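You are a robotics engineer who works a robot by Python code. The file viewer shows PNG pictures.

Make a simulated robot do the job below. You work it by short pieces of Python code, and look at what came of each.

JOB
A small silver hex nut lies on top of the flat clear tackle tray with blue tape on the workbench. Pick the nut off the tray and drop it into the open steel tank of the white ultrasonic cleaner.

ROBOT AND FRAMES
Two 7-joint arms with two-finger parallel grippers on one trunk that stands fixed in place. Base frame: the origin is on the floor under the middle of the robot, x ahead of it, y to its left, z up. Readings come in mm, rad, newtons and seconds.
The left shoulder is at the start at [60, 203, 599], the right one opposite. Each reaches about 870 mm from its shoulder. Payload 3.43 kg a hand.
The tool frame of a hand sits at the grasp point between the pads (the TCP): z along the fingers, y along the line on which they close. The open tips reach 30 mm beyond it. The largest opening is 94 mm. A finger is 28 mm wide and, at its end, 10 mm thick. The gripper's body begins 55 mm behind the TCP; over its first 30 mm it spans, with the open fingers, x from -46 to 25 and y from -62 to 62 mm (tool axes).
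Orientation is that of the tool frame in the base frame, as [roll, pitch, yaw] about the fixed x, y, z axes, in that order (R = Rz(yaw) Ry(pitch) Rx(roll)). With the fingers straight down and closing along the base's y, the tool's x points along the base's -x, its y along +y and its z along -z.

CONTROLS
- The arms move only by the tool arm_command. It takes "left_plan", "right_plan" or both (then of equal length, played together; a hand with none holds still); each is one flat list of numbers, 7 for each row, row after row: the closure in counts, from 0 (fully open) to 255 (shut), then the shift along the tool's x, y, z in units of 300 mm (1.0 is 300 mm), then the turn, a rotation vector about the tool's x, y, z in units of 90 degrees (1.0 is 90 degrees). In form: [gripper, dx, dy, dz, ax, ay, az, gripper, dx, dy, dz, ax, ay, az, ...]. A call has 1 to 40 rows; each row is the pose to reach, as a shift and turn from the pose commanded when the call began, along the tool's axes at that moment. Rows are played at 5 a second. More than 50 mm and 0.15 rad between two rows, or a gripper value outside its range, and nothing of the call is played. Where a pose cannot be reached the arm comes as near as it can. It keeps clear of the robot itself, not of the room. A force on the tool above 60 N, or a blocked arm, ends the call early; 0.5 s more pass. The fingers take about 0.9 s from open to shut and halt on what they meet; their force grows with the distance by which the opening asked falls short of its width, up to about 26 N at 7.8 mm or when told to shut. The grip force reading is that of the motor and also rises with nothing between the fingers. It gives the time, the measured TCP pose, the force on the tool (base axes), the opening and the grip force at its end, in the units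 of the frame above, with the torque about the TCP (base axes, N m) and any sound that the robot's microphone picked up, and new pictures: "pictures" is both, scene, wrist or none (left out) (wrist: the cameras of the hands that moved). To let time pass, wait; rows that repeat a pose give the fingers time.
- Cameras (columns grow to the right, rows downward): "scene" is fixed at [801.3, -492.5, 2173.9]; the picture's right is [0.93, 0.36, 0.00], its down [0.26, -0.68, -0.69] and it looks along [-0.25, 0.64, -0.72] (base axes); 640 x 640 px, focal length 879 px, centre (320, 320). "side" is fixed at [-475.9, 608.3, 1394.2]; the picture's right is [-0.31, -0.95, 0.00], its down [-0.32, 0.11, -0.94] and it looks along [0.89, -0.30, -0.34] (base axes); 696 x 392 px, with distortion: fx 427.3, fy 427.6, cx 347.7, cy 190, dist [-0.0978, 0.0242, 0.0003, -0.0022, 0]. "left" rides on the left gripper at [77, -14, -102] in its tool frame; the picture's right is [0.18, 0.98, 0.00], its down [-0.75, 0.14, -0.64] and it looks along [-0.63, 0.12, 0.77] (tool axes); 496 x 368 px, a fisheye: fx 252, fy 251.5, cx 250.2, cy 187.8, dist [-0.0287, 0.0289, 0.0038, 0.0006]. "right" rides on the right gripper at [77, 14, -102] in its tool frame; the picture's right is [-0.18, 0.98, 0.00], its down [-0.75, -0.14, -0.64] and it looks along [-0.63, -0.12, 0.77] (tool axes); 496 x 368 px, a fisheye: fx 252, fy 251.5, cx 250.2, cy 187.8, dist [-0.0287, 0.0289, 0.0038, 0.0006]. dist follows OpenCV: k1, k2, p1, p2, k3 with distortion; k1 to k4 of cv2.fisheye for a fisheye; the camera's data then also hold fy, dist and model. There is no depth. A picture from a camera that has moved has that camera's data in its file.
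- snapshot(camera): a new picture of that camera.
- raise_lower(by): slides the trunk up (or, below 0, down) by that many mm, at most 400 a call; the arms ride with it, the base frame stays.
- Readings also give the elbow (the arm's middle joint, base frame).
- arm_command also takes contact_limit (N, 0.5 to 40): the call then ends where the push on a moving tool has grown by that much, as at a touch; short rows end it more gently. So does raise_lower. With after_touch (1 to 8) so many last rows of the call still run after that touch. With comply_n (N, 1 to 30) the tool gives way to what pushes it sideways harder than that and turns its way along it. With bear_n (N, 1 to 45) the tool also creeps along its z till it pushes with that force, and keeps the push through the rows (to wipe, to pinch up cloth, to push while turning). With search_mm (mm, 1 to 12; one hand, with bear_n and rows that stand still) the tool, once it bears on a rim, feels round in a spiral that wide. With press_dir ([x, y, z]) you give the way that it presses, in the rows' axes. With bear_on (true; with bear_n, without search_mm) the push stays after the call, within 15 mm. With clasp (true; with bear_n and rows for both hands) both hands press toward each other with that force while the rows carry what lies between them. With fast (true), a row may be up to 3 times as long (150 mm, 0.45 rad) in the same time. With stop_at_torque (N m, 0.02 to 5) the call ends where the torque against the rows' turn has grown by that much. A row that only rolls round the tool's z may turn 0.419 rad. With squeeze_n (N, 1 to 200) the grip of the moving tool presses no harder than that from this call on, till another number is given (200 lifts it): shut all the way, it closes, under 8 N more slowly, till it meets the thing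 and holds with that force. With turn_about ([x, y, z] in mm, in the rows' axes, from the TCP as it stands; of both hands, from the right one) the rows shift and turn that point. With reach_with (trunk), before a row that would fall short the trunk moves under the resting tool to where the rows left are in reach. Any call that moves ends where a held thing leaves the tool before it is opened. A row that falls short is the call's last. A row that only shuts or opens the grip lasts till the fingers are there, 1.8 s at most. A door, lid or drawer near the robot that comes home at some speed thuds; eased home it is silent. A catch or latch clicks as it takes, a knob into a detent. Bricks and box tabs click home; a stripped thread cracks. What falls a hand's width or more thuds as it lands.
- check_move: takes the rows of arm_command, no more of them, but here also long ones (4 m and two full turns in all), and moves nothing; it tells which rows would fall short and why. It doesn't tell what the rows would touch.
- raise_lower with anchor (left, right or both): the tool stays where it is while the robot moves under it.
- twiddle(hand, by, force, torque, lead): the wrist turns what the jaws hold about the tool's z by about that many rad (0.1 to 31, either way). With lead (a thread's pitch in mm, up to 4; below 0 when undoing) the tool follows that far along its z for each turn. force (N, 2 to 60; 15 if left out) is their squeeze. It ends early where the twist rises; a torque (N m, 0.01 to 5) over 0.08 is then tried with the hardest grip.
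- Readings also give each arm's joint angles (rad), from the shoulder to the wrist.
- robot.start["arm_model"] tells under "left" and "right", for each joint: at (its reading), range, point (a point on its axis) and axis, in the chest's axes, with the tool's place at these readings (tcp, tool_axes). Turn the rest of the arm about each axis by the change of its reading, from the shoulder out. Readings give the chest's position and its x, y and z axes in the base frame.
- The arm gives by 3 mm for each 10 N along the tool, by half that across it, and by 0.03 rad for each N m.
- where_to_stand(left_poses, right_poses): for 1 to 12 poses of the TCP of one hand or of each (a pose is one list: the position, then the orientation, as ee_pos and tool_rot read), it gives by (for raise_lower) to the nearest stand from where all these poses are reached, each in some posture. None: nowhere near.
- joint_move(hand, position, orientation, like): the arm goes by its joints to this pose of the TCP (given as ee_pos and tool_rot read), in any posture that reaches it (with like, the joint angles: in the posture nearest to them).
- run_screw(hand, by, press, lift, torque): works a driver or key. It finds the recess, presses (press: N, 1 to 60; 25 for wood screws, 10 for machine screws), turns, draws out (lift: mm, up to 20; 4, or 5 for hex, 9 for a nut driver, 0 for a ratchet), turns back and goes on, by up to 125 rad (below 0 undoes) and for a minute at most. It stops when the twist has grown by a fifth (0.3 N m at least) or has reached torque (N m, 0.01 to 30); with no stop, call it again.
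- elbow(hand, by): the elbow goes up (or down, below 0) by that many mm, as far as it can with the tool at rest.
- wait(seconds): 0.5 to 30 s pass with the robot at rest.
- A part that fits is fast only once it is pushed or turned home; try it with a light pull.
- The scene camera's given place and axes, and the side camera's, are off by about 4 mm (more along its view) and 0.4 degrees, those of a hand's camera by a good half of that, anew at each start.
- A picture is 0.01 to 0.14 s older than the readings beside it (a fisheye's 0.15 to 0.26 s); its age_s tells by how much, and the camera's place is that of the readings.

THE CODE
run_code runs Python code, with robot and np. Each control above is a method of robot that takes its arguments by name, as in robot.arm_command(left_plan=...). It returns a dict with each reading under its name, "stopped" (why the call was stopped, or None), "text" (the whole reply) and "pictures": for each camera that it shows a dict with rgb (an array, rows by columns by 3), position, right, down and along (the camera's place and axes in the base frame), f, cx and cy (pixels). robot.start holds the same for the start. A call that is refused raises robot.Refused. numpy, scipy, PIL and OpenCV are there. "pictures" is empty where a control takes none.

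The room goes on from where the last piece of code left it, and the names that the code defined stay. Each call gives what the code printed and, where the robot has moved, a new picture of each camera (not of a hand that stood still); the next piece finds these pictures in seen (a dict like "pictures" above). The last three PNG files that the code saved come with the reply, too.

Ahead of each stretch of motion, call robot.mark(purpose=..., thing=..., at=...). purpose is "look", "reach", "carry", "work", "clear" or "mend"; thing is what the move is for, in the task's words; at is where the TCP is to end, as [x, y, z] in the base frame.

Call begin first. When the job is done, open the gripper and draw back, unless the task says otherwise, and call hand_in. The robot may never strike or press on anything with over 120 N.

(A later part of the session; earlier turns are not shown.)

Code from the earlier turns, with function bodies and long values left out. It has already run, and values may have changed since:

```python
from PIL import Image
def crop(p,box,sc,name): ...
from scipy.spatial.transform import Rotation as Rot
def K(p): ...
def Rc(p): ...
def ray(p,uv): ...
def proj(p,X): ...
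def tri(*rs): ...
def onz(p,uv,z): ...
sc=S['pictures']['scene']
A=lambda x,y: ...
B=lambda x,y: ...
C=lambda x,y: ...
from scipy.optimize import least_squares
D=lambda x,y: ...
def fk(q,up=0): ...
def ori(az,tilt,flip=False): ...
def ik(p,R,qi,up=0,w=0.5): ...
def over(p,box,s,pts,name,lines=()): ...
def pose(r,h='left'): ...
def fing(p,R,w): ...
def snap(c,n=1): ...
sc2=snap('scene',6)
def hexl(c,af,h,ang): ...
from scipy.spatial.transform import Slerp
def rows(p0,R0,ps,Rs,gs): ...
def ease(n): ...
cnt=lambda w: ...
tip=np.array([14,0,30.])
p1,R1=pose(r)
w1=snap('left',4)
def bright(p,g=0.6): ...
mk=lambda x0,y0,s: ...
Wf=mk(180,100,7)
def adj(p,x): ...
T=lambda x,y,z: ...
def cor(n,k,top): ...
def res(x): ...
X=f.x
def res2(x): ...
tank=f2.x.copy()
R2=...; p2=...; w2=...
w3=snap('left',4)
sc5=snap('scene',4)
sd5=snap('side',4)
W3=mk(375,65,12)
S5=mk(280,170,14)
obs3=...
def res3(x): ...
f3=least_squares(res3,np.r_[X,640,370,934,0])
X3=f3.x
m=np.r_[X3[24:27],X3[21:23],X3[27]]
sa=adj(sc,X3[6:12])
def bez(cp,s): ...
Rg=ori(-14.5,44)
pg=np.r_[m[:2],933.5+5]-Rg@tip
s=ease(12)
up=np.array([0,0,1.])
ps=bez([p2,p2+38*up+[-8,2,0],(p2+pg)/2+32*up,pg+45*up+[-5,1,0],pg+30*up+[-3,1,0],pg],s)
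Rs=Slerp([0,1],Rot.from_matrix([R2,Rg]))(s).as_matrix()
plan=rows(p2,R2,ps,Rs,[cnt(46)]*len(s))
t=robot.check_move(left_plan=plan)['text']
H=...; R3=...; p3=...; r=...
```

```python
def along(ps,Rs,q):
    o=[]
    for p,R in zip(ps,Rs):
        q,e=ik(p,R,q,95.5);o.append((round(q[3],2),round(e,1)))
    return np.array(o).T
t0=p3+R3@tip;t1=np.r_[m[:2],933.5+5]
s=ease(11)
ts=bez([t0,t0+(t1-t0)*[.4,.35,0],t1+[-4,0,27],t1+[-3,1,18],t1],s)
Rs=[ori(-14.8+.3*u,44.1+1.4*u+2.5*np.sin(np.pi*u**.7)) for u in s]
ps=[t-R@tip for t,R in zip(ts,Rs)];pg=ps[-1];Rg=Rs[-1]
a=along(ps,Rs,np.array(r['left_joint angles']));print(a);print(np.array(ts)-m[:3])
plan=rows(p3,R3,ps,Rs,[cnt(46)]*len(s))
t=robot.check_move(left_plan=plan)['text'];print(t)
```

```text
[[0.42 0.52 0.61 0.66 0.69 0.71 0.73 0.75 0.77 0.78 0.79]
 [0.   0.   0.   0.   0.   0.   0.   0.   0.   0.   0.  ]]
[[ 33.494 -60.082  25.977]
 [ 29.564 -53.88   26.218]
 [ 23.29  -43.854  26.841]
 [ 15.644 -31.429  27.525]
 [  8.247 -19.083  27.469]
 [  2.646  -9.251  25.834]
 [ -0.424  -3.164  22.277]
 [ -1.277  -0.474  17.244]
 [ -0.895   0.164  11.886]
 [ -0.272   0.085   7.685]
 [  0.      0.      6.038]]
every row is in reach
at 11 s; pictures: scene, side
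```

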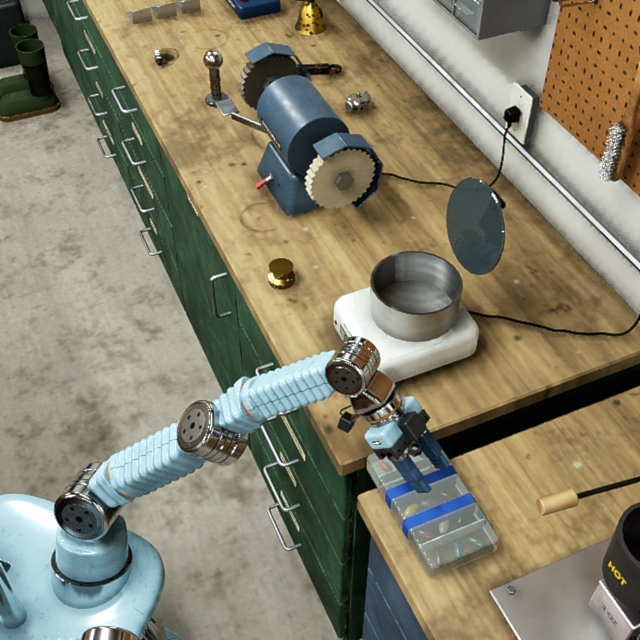

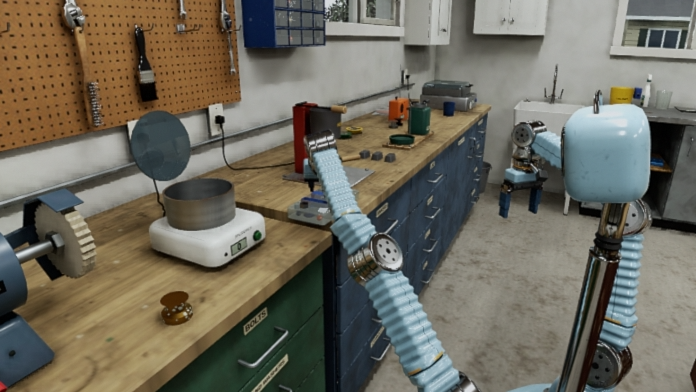

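```python
robot.mark(purpose='mend',thing='silver hex nut',at=[float(x) for x in pg])
r=robot.arm_command(left_plan=plan);print(r['text'])
p4,R4=pose(r)
print('tips',[p4+R4@np.array([14,y,30]) for y in(-23,0,23)])
w5=snap('left',3);sc7=snap('scene',3)
over(bright(adj(w5,X3[:6])),(190,80,310,170),8,[],'a.png',fing(p4,R4,46)+H)
over(bright(sc7),(365,410,445,490),11,[],'b.png')
over(bright(w5),(220,90,290,150),14,[],'c.png')
```

```text
t: 13.3
left_ee_pos: [635.4, 376.5, 968.6]
left_tool_rot: [3.14, 0.802, 2.887]
left_wrist_force: [-1.0, -0.6, 0.9]
left_wrist_torque: [-0.01, 0.0, 0.01]
left_width: 46.1
left_grip_force: 0.0
left_joint angles: [0.63, 0.503, 1.103, 0.794, -0.7, 1.295, -0.248]
left_elbow: [225.4, 376.9, 940.8]
right_ee_pos: [424.0, -201.9, 952.3]
right_tool_rot: [-3.139, -0.003, -3.141]
right_wrist_force: [-0.2, 0.2, -0.7]
right_wrist_torque: [0.01, 0.0, -0.01]
right_width: 94.1
right_grip_force: 0.1
right_joint angles: [-0.384, 0.173, 0.04, 1.176, -0.347, 1.922, 0.325]
right_elbow: [146.9, -282.7, 1017.5]
left joints allow a turn about the tool's z of: [2.793, -3.316]
trunk travel left (down, up): [-249.0, 1.0]
chest position: [1.3, 0.4, 694.0]
chest axes: [[1.0, 0.0, -0.0023], [0.0, 1.0, -0.0007], [0.0023, 0.0007, 1.0]]
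tips [array([641.092, 351.302, 937.654]), array([646.859, 373.567, 937.679]), array([652.626, 395.832, 937.705])]
at 13 s; pictures: scene, left, side, a.png, b.png, c.png
```

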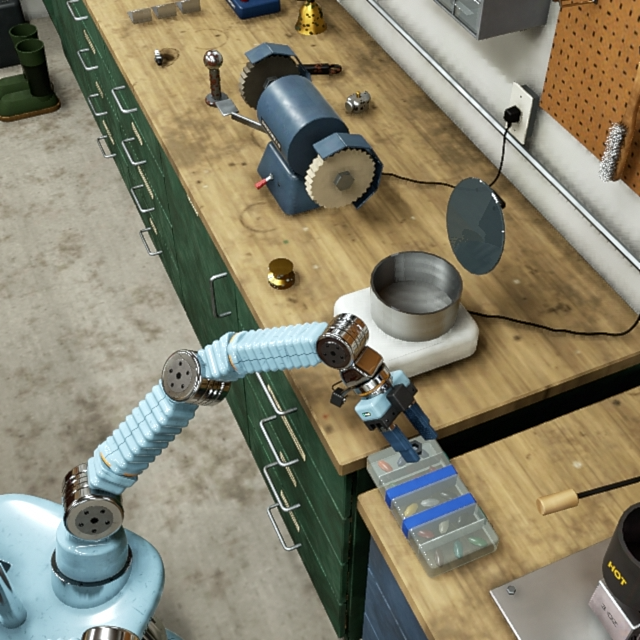

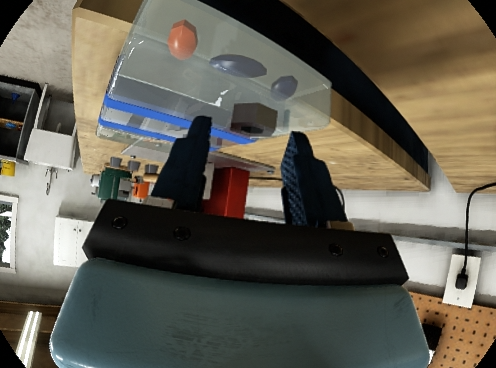

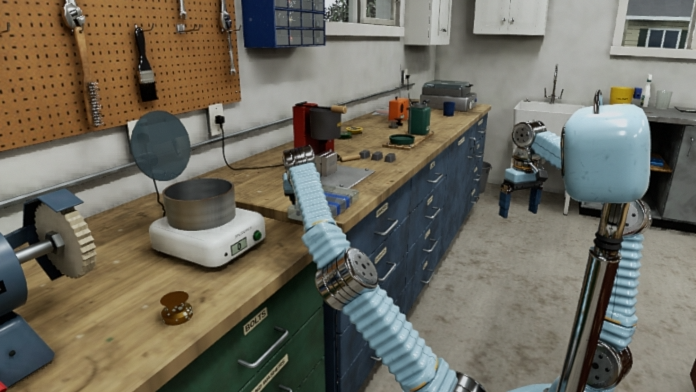

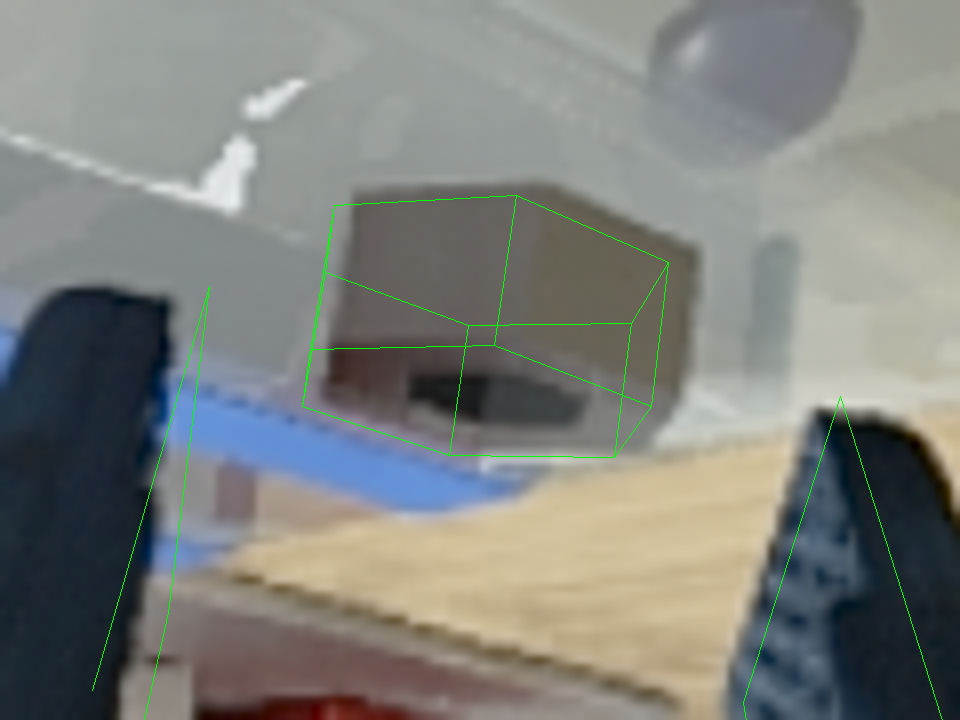

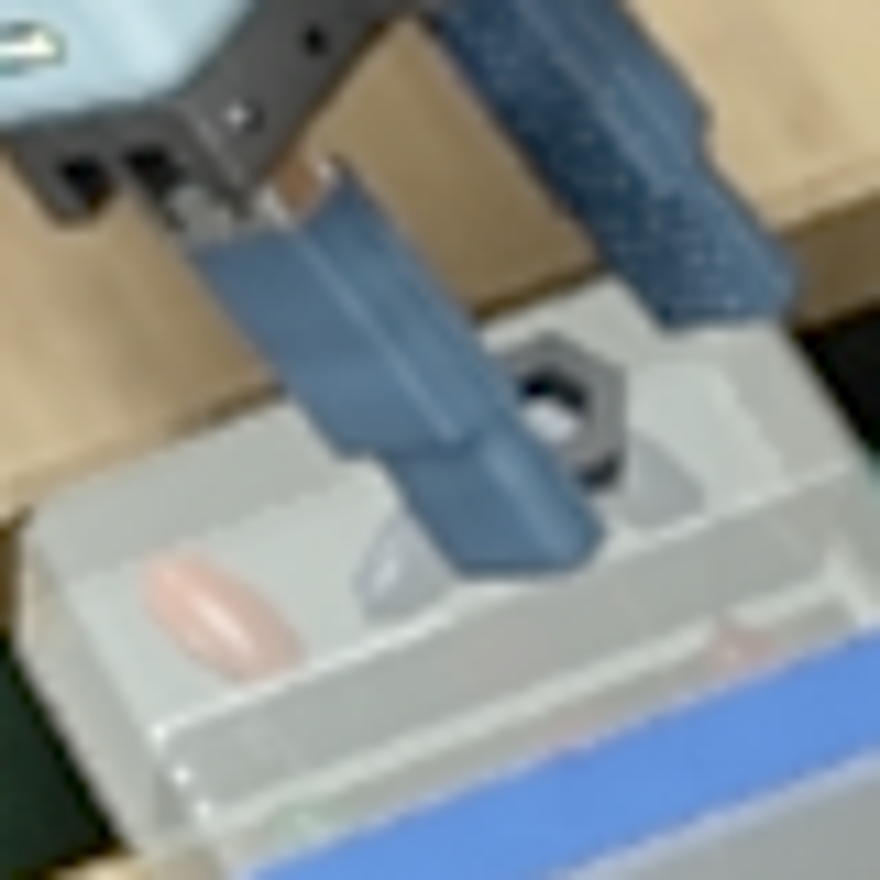

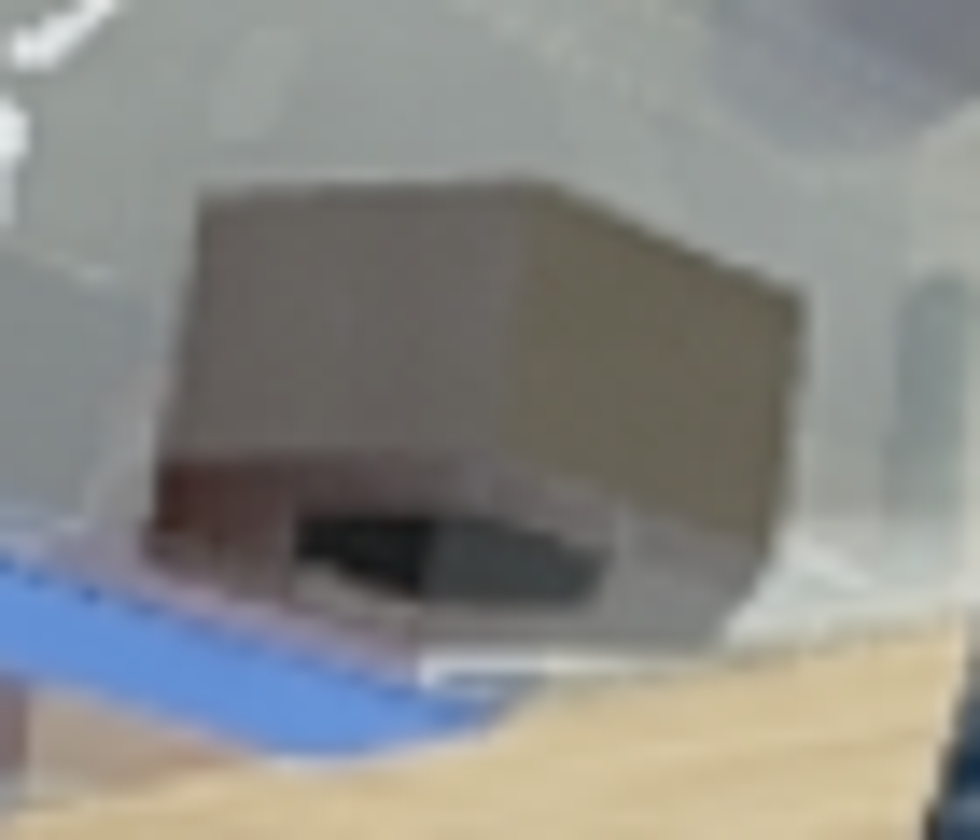

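```python
wa=adj(w1,X3[:6])
def wcam(img,p,R):
    q=dict(img);Q=R@R1.T
    q['position']=p+Q@(wa['position']-p1)
    for k in('right','down','along'):q[k]=Q@wa[k]
    return q
W5=mk(220,90,14);S7=mk(365,410,11)
wc=wcam(w5,p4,R4)
def res5(x):
    k_=np.r_[x[:3],m[3:5],x[3]];o=[]
    for k,t,uv in[(4,0,(203,197)),(3,0,(535,178)),(2,0,(805,292)),(4,1,(160,462)),(3,1,(495,457)),(2,1,(772,552)),(1,1,(715,648)),(5,1,(140,555))]: o.extend((proj(wc,cor(k_,k,t))[0]-W5(*uv))/.5)
    s_=adj(sc7,X3[6:12])
    off=np.mean([S7(668,330)-proj(s_,p4+R4@[14,23,30])[0],S7(778,322)-proj(s_,p4+R4@[-14,23,30])[0]],0)
    o.extend((proj(s_,k_[:3]+[0,0,k_[4]])[0]+off-S7(550,408))/.7)
    return np.array(o)
f5=least_squares(res5,np.r_[m[:3],-14]);print(f5.x,f5.fun.round(1))
d=f5.x[:3]-(p4+R4@tip);print('nut base - tip',d,'lateral',d@R4[:,1])
for y,uv in((-23,Wf(218,120)),(23,Wf(783,217))): print(proj(wc,p4+R4@[14,y,30]),uv)
```

```text
[642.363 374.306 932.231 -13.626] [-0.4 -0.3 -0.4 -0.5  0.3  0.6 -0.4 -0.7  0.  -1.4  0.9  0.7 -0.9  0.4
  0.5  1.   1.5 -0.9]
nut base - tip [-4.496  0.739 -5.448] lateral -0.41834837261524
[[212.051 116.84 ]] [210.643 116.643]
[[291.31  130.051]] [291.357 130.5  ]
at 13 s; pictures: none, as the robot has not moved
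```

```python
pg=p4+np.array([-3.6,0.5,-3.6])
robot.mark(purpose='reach',thing='silver hex nut',at=[float(x) for x in pg])
plan=rows(p4,R4,[p4+(pg-p4)*.6,pg,pg,pg,pg],[R4]*5,[cnt(42),cnt(36),cnt(29),255,255])
r=robot.arm_command(left_plan=plan);print(r['text'])
p5,R5=pose(r)
w6=snap('left',3);sc8=snap('scene',3)
over(bright(w6),(190,80,310,170),8,[],'a.png')
over(bright(sc8),(365,410,445,490),11,[],'b.png')
```

```text
t: 15.2
left_ee_pos: [630.4, 373.3, 965.9]
left_tool_rot: [-3.139, 0.798, 2.891]
left_wrist_force: [-0.4, -0.6, -0.3]
left_mean force: [-0.07, -0.1, -0.18]
left_wrist_torque: [-0.02, -0.01, 0.01]
left_width: 23.3
left_grip_force: 25.5
left_joint angles: [0.665, 0.483, 1.114, 0.84, -0.681, 1.278, -0.239]
left_elbow: [214.9, 380.9, 944.8]
right_ee_pos: [424.0, -201.9, 952.3]
right_tool_rot: [-3.139, -0.003, -3.141]
right_wrist_force: [-0.1, -0.4, -0.3]
right_mean force: [-0.1, 0.41, 0.14]
right_wrist_torque: [0.0, 0.02, -0.04]
right_width: 94.1
right_grip_force: 0.0
right_joint angles: [-0.384, 0.173, 0.04, 1.176, -0.347, 1.922, 0.325]
right_elbow: [146.9, -282.7, 1017.5]
left joints allow a turn about the tool's z of: [2.793, -3.316]
trunk travel left (down, up): [-249.0, 1.0]
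chest position: [1.3, 0.4, 694.0]
chest axes: [[1.0, 0.0, -0.0023], [0.0, 1.0, -0.0007], [0.0023, 0.0007, 1.0]]
at 15 s; pictures: scene, left, side, a.png, b.png
```

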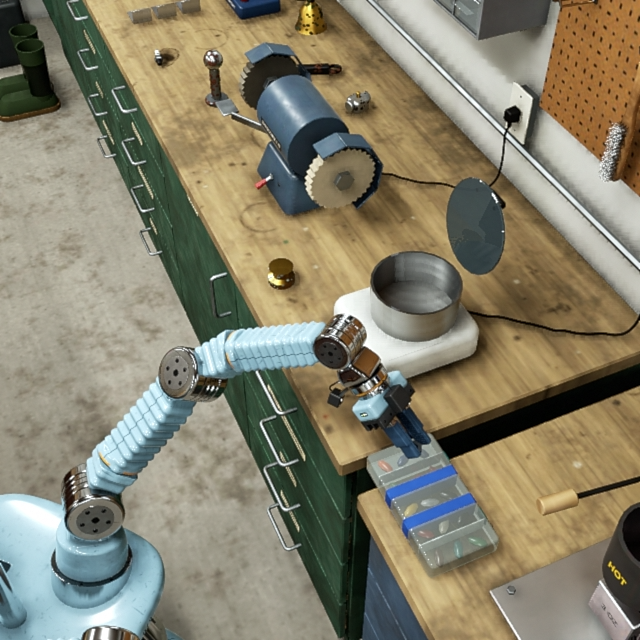

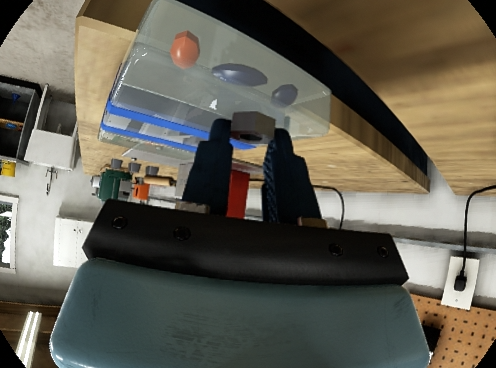

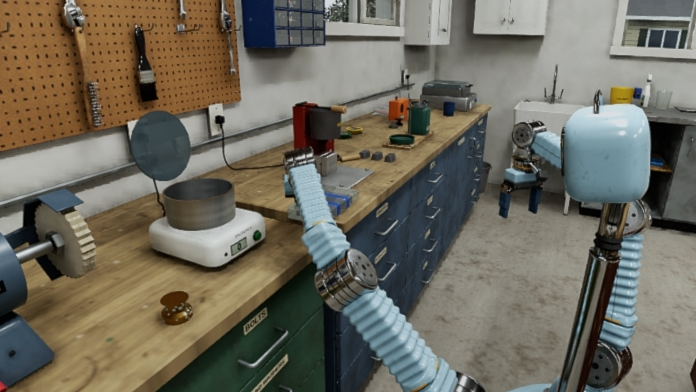

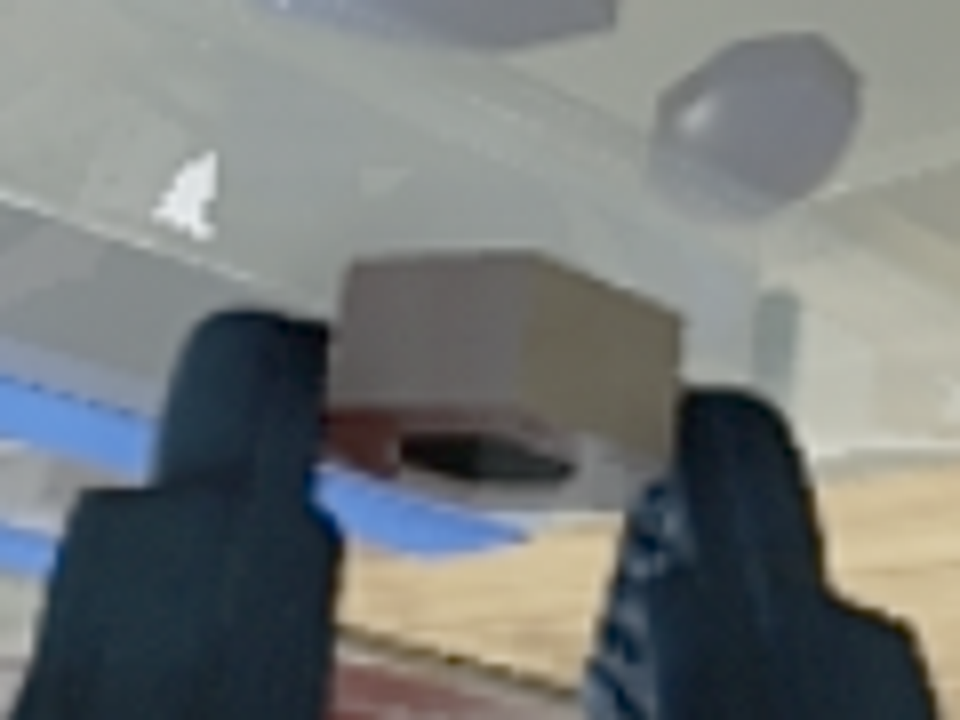

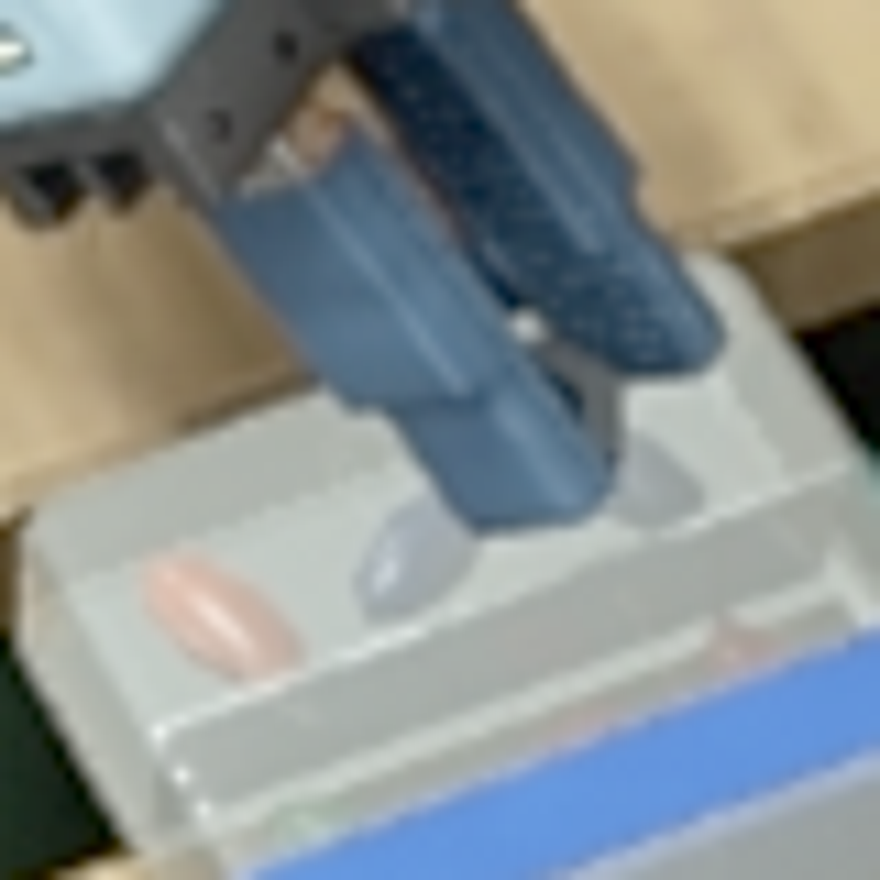

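```python
nt=R5.T@(np.r_[f5.x[:2],932.5+5.4]-p5);nt[1]=0;print('nut in tool',nt)
g=lambda xs,ys,zs:np.array(np.meshgrid(xs,ys,zs)).reshape(3,-1).T
L=np.linspace
parts={'nut':nt+g([-10,10],[-12,12],[-10,10]),'fing':g([-14,14],[-42,-12,12,42],L(-55,30,18)),
 'body':g(L(-46,30,5),L(-64,64,13),L(-130,-55,8)),'cam':np.array([85,-15,-112])+g(L(-22,22,3),L(-20,20,3),L(-22,22,3))}
def clear(p,R):
    o=[]
    for k,v in parts.items():
        W=p+v@R.T;rr=np.linalg.norm(W[:,:2]-tank[:2],axis=1)
        o.append(np.hypot(np.maximum(np.abs(rr-81.5)-2,0),np.maximum(W[:,2]-tank[2],0)).min())
    o.append((p+parts['cam']@R.T)[:,2].min())
    return np.array(o).round(0)
dr=np.array([np.cos(np.radians(42)),np.sin(np.radians(42)),0])
c0=np.r_[tank[:2],0]
n0=p5+R5@nt
n1=c0-32*dr+[0,0,1050]
from scipy.interpolate import CubicSpline,PchipInterpolator
kn=np.array([np.r_[n0,-14.4,45.7],
 np.r_[n0+[-10,4,35],-13,47.5],
 np.r_[565,425,1040,5,55],
 np.r_[490,510,1083,28,60.5],
 np.r_[c0[:2]-88*dr[:2],1084,39,63],
 np.r_[c0[:2]-52*dr[:2],1073,40,63.5],
 np.r_[n1,40,62.5]])
dd=np.r_[0,np.cumsum(np.linalg.norm(np.diff(kn[:,:3],axis=0),axis=1)**.75)];dd/=dd[-1]
path=PchipInterpolator(dd,kn)(ease(22))
Rs=[ori(a,t) for a,t in path[:,3:]];ps=[x[:3]-R@nt for x,R in zip(path,Rs)]
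a=along(ps,Rs,np.array(r['left_joint angles']))
for i in range(len(ps)):print(path[i].round(0),a[:,i],clear(ps[i],Rs[i]))
plan=rows(p5,R5,ps,Rs,[255]*len(ps))
print(robot.check_move(left_plan=plan)['text'])
```

```text
nut in tool [12.13   0.    27.657]
[641. 370. 940. -14.  46.] [0.85 0.  ] [191. 143. 103. 160. 954.]
[640. 371. 946. -14.  46.] [0.82 0.  ] [191. 143. 103. 160. 959.]
[638. 372. 955. -14.  46.] [0.79 0.  ] [189. 142. 103. 161. 967.]
[634. 373. 967. -13.  47.] [0.76 0.  ] [187. 139. 104. 162. 977.]
[627. 377. 981. -12.  48.] [0.74 0.  ] [182. 136. 105. 163. 989.]
[615. 384. 996.  -9.  50.] [0.78 0.  ] [ 172.  130.  104.  164. 1000.]
[ 598.  397. 1013.   -5.   52.] [0.84 0.  ] [ 158.  123.  101.  167. 1012.]
[ 578.  413. 1030.    1.   54.] [0.91 0.  ] [ 141.  111.   99.  171. 1023.]
[ 559.  430. 1044.    7.   56.] [0.96 0.  ] [ 123.   94.  103.  176. 1033.]
[ 535.  450. 1059.   13.   57.] [1. 0.] [ 102.   77.  113.  184. 1043.]
[ 510.  472. 1072.   19.   59.] [1.02 0.  ] [  86.   68.  127.  191. 1053.]
[ 493.  496. 1081.   25.   60.] [1.02 0.  ] [  72.   62.  135.  192. 1058.]
[ 490.  522. 1083.   30.   61.] [1. 0.] [  54.   51.  131.  180. 1057.]
[ 489.  551. 1084.   35.   62.] [0.95 0.  ] [  33.   40.  121.  163. 1055.]
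[ 488.  578. 1084.   38.   63.] [0.89 0.  ] [  22.   33.  109.  147. 1054.]
[ 490.  596. 1084.   39.   63.] [0.84 0.  ] [  20.   31.   98.  134. 1052.]
[ 504.  607. 1079.   40.   63.] [0.77 0.  ] [  23.   26.   80.  115. 1046.]
[ 516.  616. 1072.   40.   63.] [0.73 0.  ] [  23.   24.   65.   99. 1040.]
[ 523.  621. 1065.   40.   63.] [0.72 0.  ] [  25.   21.   54.   89. 1033.]
[ 527.  625. 1057.   40.   63.] [0.73 0.  ] [  28.   18.   45.   82. 1026.]
[ 529.  627. 1052.   40.   63.] [0.73 0.  ] [  31.   15.   39.   78. 1022.]
[ 530.  628. 1050.   40.   62.] [0.74 0.  ] [  32.   14.   37.   77. 1020.]
every row is in reach
at 15 s; pictures: scene, side
```

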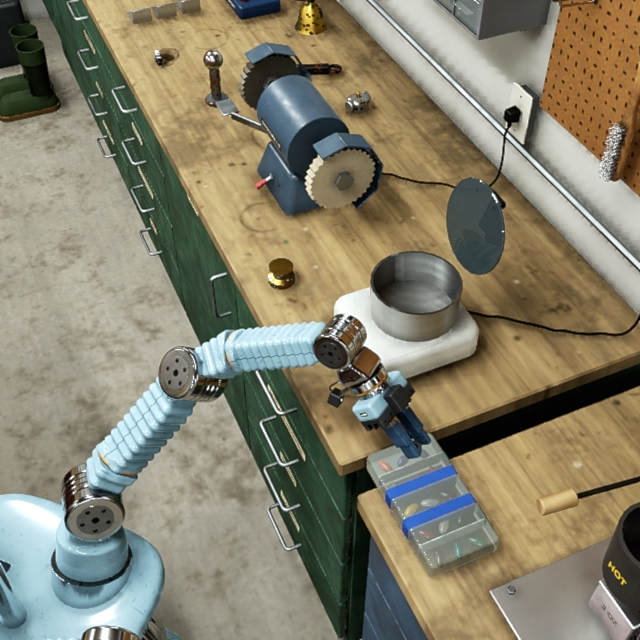

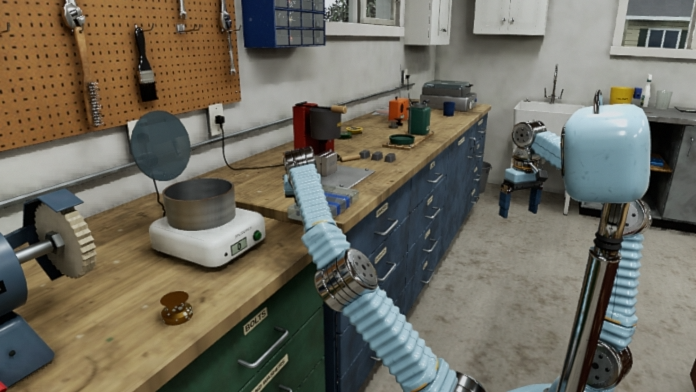

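```python
kn[-1]=np.r_[c0[:2]-20*dr[:2],1045,40,63];kn[-2]=np.r_[c0[:2]-45*dr[:2],1071,40,64]
dd=np.r_[0,np.cumsum(np.linalg.norm(np.diff(kn[:,:3],axis=0),axis=1)**.75)];dd/=dd[-1]
path=PchipInterpolator(dd,kn)(ease(22))
Rs=[ori(a,t) for a,t in path[:,3:]];ps=[x[:3]-R@nt for x,R in zip(path,Rs)]
a=along(ps,Rs,np.array(r['left_joint angles']));cl=np.array([clear(p,R) for p,R in zip(ps,Rs)])
print(a[0].min(),cl.min(0),cl[-1])
plan=rows(p5,R5,ps,Rs,[255]*len(ps))
assert a[0].min()>.6 and cl.min()>=12 and 'every row is in reach' in robot.check_move(left_plan=plan)['text']
robot.mark(purpose='carry',thing='silver hex nut to the steel tank of the ultrasonic cleaner',at=[float(x) for x in ps[-1]])
r=robot.arm_command(left_plan=plan);print(r['text'])
p6,R6=pose(r);print('nut',p6+R6@nt,clear(p6,R6))
over(snap('scene',2),(320,180,520,380),5,[],'a.png')
over(snap('side',2),(130,100,300,280),5,[],'b.png')
```

```text
0.7 [ 20.  14.  25.  65. 954.] [  44.   14.   25.   65. 1014.]
t: 20.4
left_ee_pos: [526.8, 625.6, 1068.8]
left_tool_rot: [3.127, 1.101, -2.458]
left_wrist_force: [0.1, -0.2, -0.3]
left_wrist_torque: [0.02, 0.01, -0.02]
left_width: 23.3
left_grip_force: 26.3
left_joint angles: [0.902, 0.328, 1.028, 0.681, -1.101, 1.1, 0.286]
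left_elbow: [164.1, 389.3, 966.1]
right_ee_pos: [425.0, -201.5, 953.0]
right_tool_rot: [-3.139, -0.003, -3.141]
right_wrist_force: [0.5, -0.1, 0.7]
right_wrist_torque: [0.0, -0.04, -0.02]
right_width: 94.1
right_grip_force: 0.1
right_joint angles: [-0.382, 0.173, 0.04, 1.178, -0.347, 1.92, 0.325]
right_elbow: [146.9, -282.7, 1017.5]
left joints allow a turn about the tool's z of: [3.316, -2.793]
trunk travel left (down, up): [-249.0, 1.0]
chest position: [1.1, 0.5, 694.3]
chest axes: [[1.0, 0.0, -0.002], [0.0, 1.0, -0.0009], [0.002, 0.0009, 1.0]]
nut [ 541.405  638.018 1045.465] [  47.   16.   23.   61. 1014.]
at 20 s; pictures: scene, left, side, a.png, b.png
```

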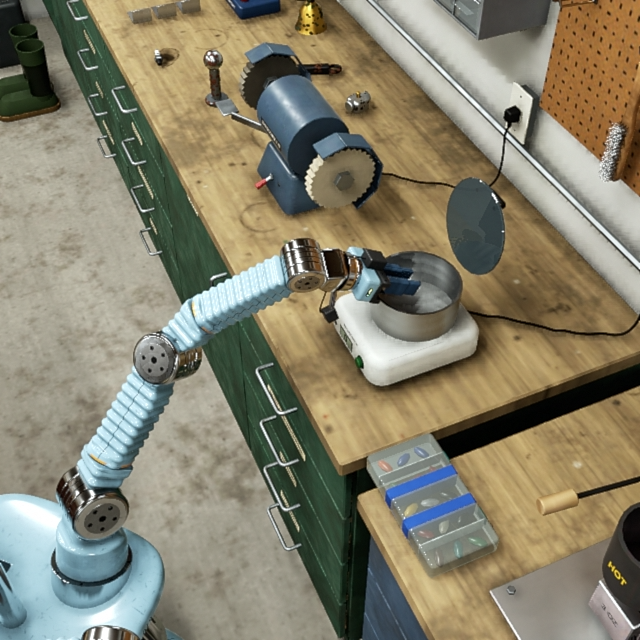

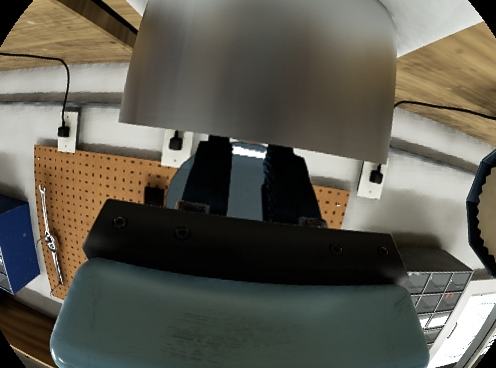

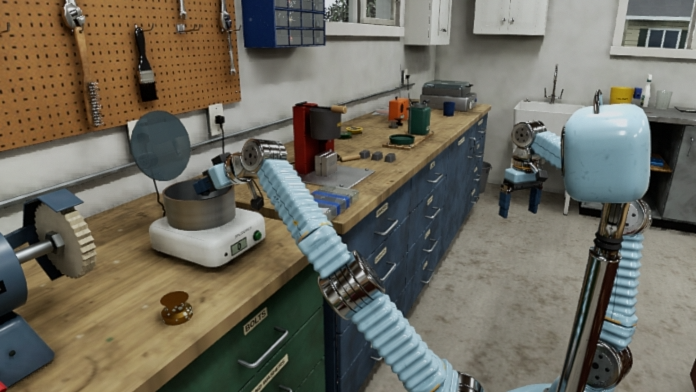

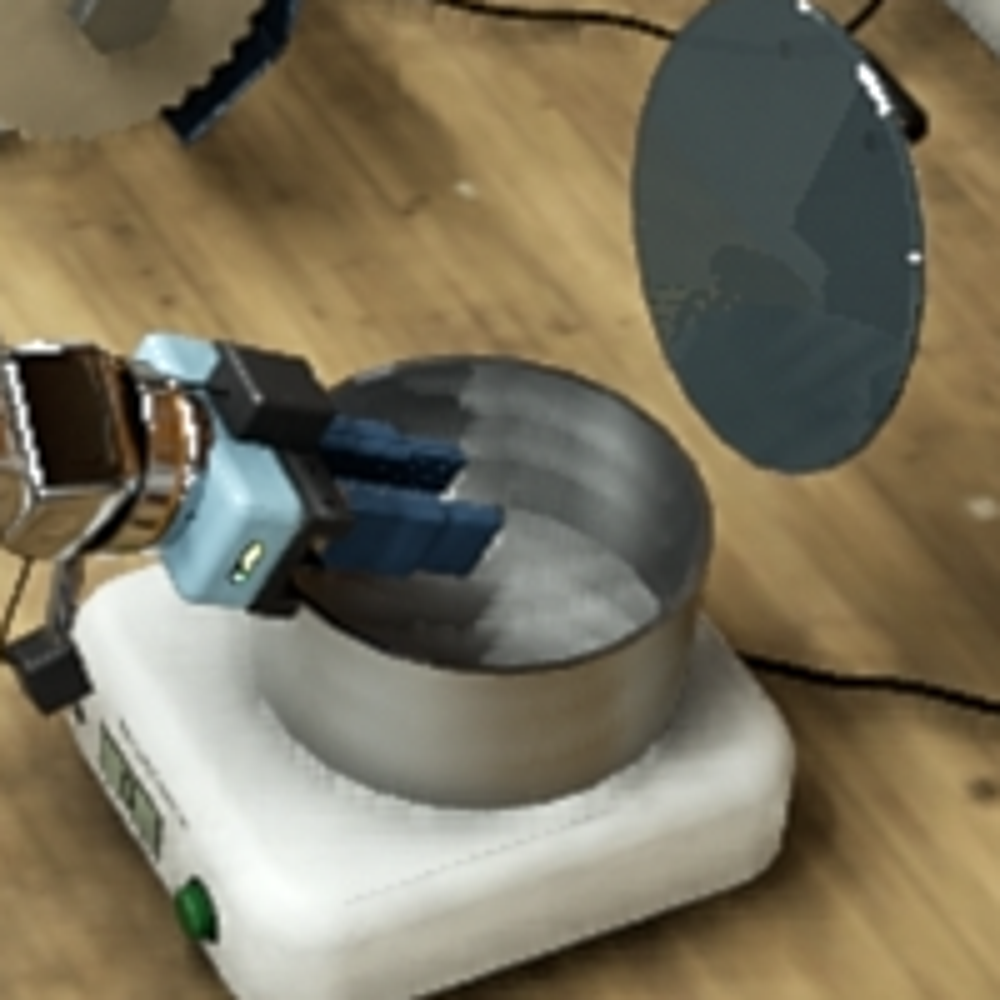

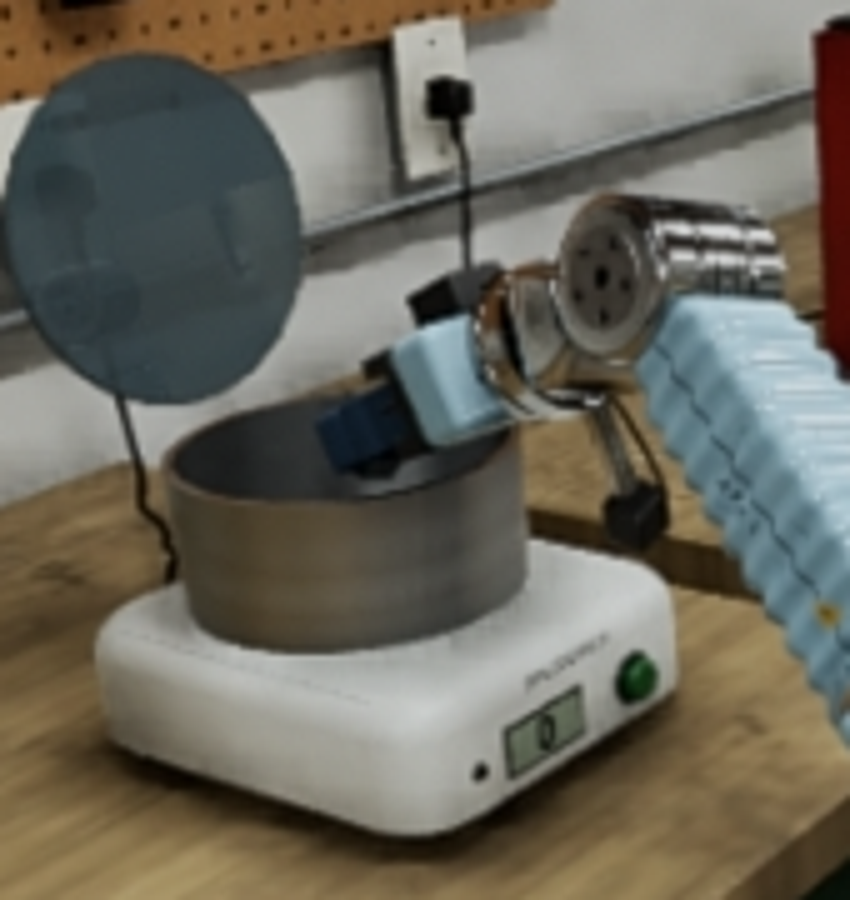

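```python
pe=p6-170*dr+[0,0,55]
s=ease(10)
ps=[p6,p6]+bez([p6,p6-35*dr+[0,0,36],p6-100*dr+[0,0,55],pe],s)
Rs=[R6]*len(ps)
gs=[cnt(46)]*2+[cnt(46)*(1-np.clip((u-.3)/.6,0,1)) for u in s]
a=along(ps,Rs,np.array(r['left_joint angles']));cl=np.array([clear(p,R) for p,R in zip(ps,Rs)])
print(a[0],cl.min(0))
plan=rows(p6,R6,ps,Rs,gs)
assert a[0].min()>.55 and cl.min()>=12
robot.mark(purpose='clear',thing='silver hex nut',at=[float(x) for x in pe])
r=robot.arm_command(left_plan=plan);print(r['text'])
sc9=snap('scene',4)
over(sc9,(350,230,480,360),8,[],'a.png')
Image.fromarray(np.clip(np.abs(sc9['rgb'].astype(int)-sc2['rgb'])*3,0,255).astype(np.uint8)).save('b.png')
```

```text
[0.68 0.68 0.68 0.68 0.71 0.77 0.85 0.94 1.02 1.1  1.15 1.17] [  23.   16.   23.   61. 1014.]
t: 24.3
left_ee_pos: [400.0, 512.2, 1125.8]
left_tool_rot: [3.133, 1.1, -2.452]
left_wrist_force: [0.3, -0.2, -0.5]
left_wrist_torque: [0.01, 0.06, 0.01]
left_width: 93.3
left_grip_force: 0.0
left_joint angles: [1.25, -0.351, 0.648, 1.157, -0.129, 0.962, 0.038]
left_elbow: [52.0, 228.0, 1036.0]
right_ee_pos: [423.9, -203.0, 952.6]
right_tool_rot: [-3.141, -0.003, -3.141]
right_wrist_force: [0.3, -0.2, 0.2]
right_wrist_torque: [0.01, -0.01, -0.04]
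right_width: 94.1
right_grip_force: 0.1
right_joint angles: [-0.382, 0.175, 0.04, 1.176, -0.347, 1.92, 0.323]
right_elbow: [148.2, -279.6, 1016.8]
left joints allow a turn about the tool's z of: [3.316, -3.491]
trunk travel left (down, up): [-249.0, 1.0]
chest position: [1.8, -0.3, 692.7]
chest axes: [[1.0, 0.0, -0.0015], [0.0, 1.0, -0.0003], [0.0015, 0.0003, 1.0]]
at 24 s; pictures: scene, left, side, a.png, b.png
```

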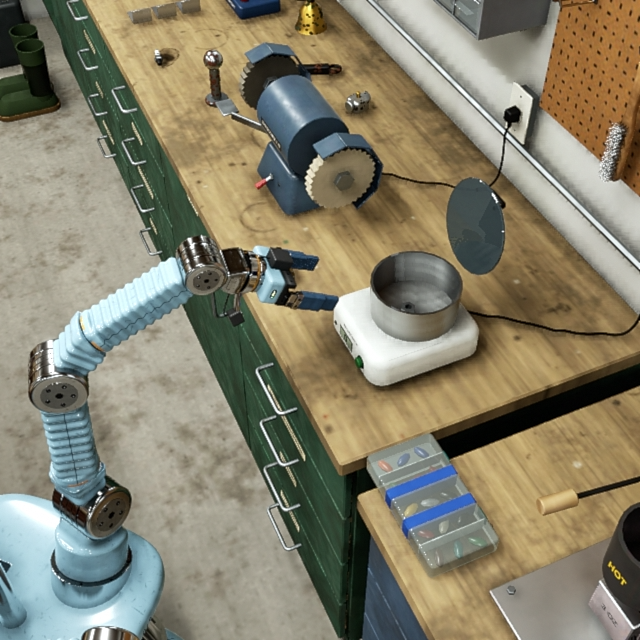

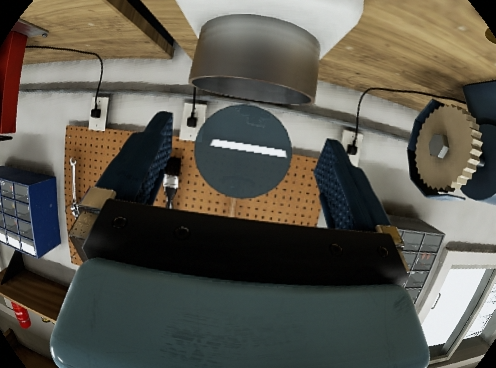

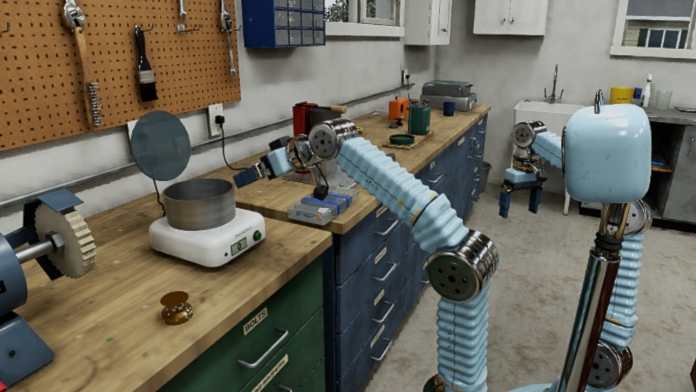

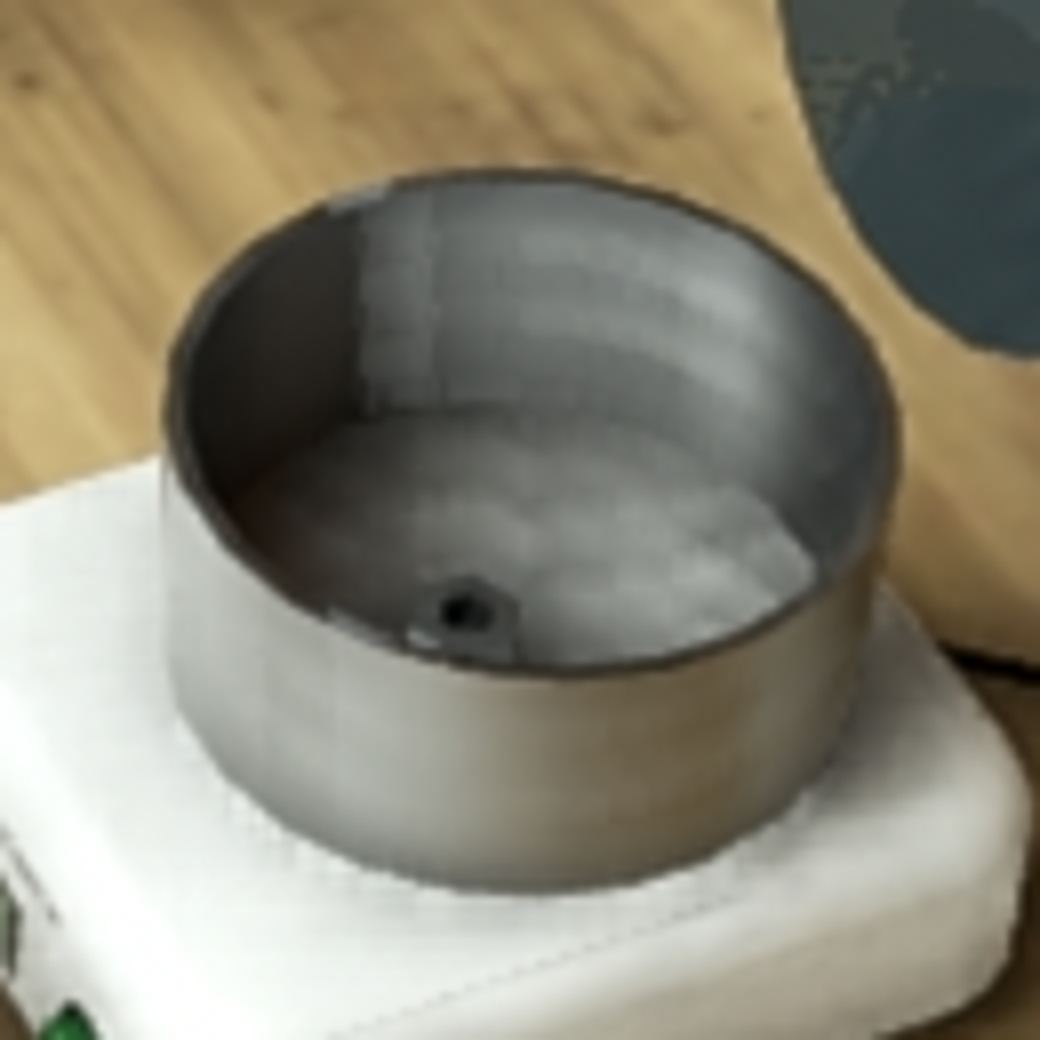

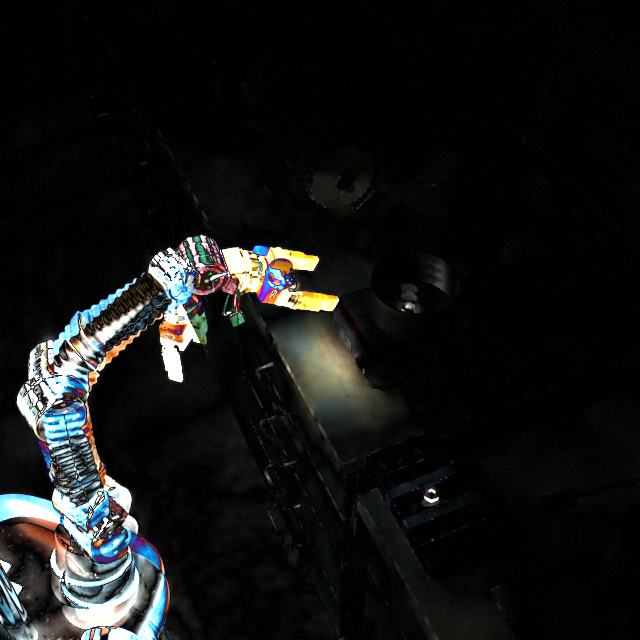

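Request:
hand_in()

```text
Handed in.
```

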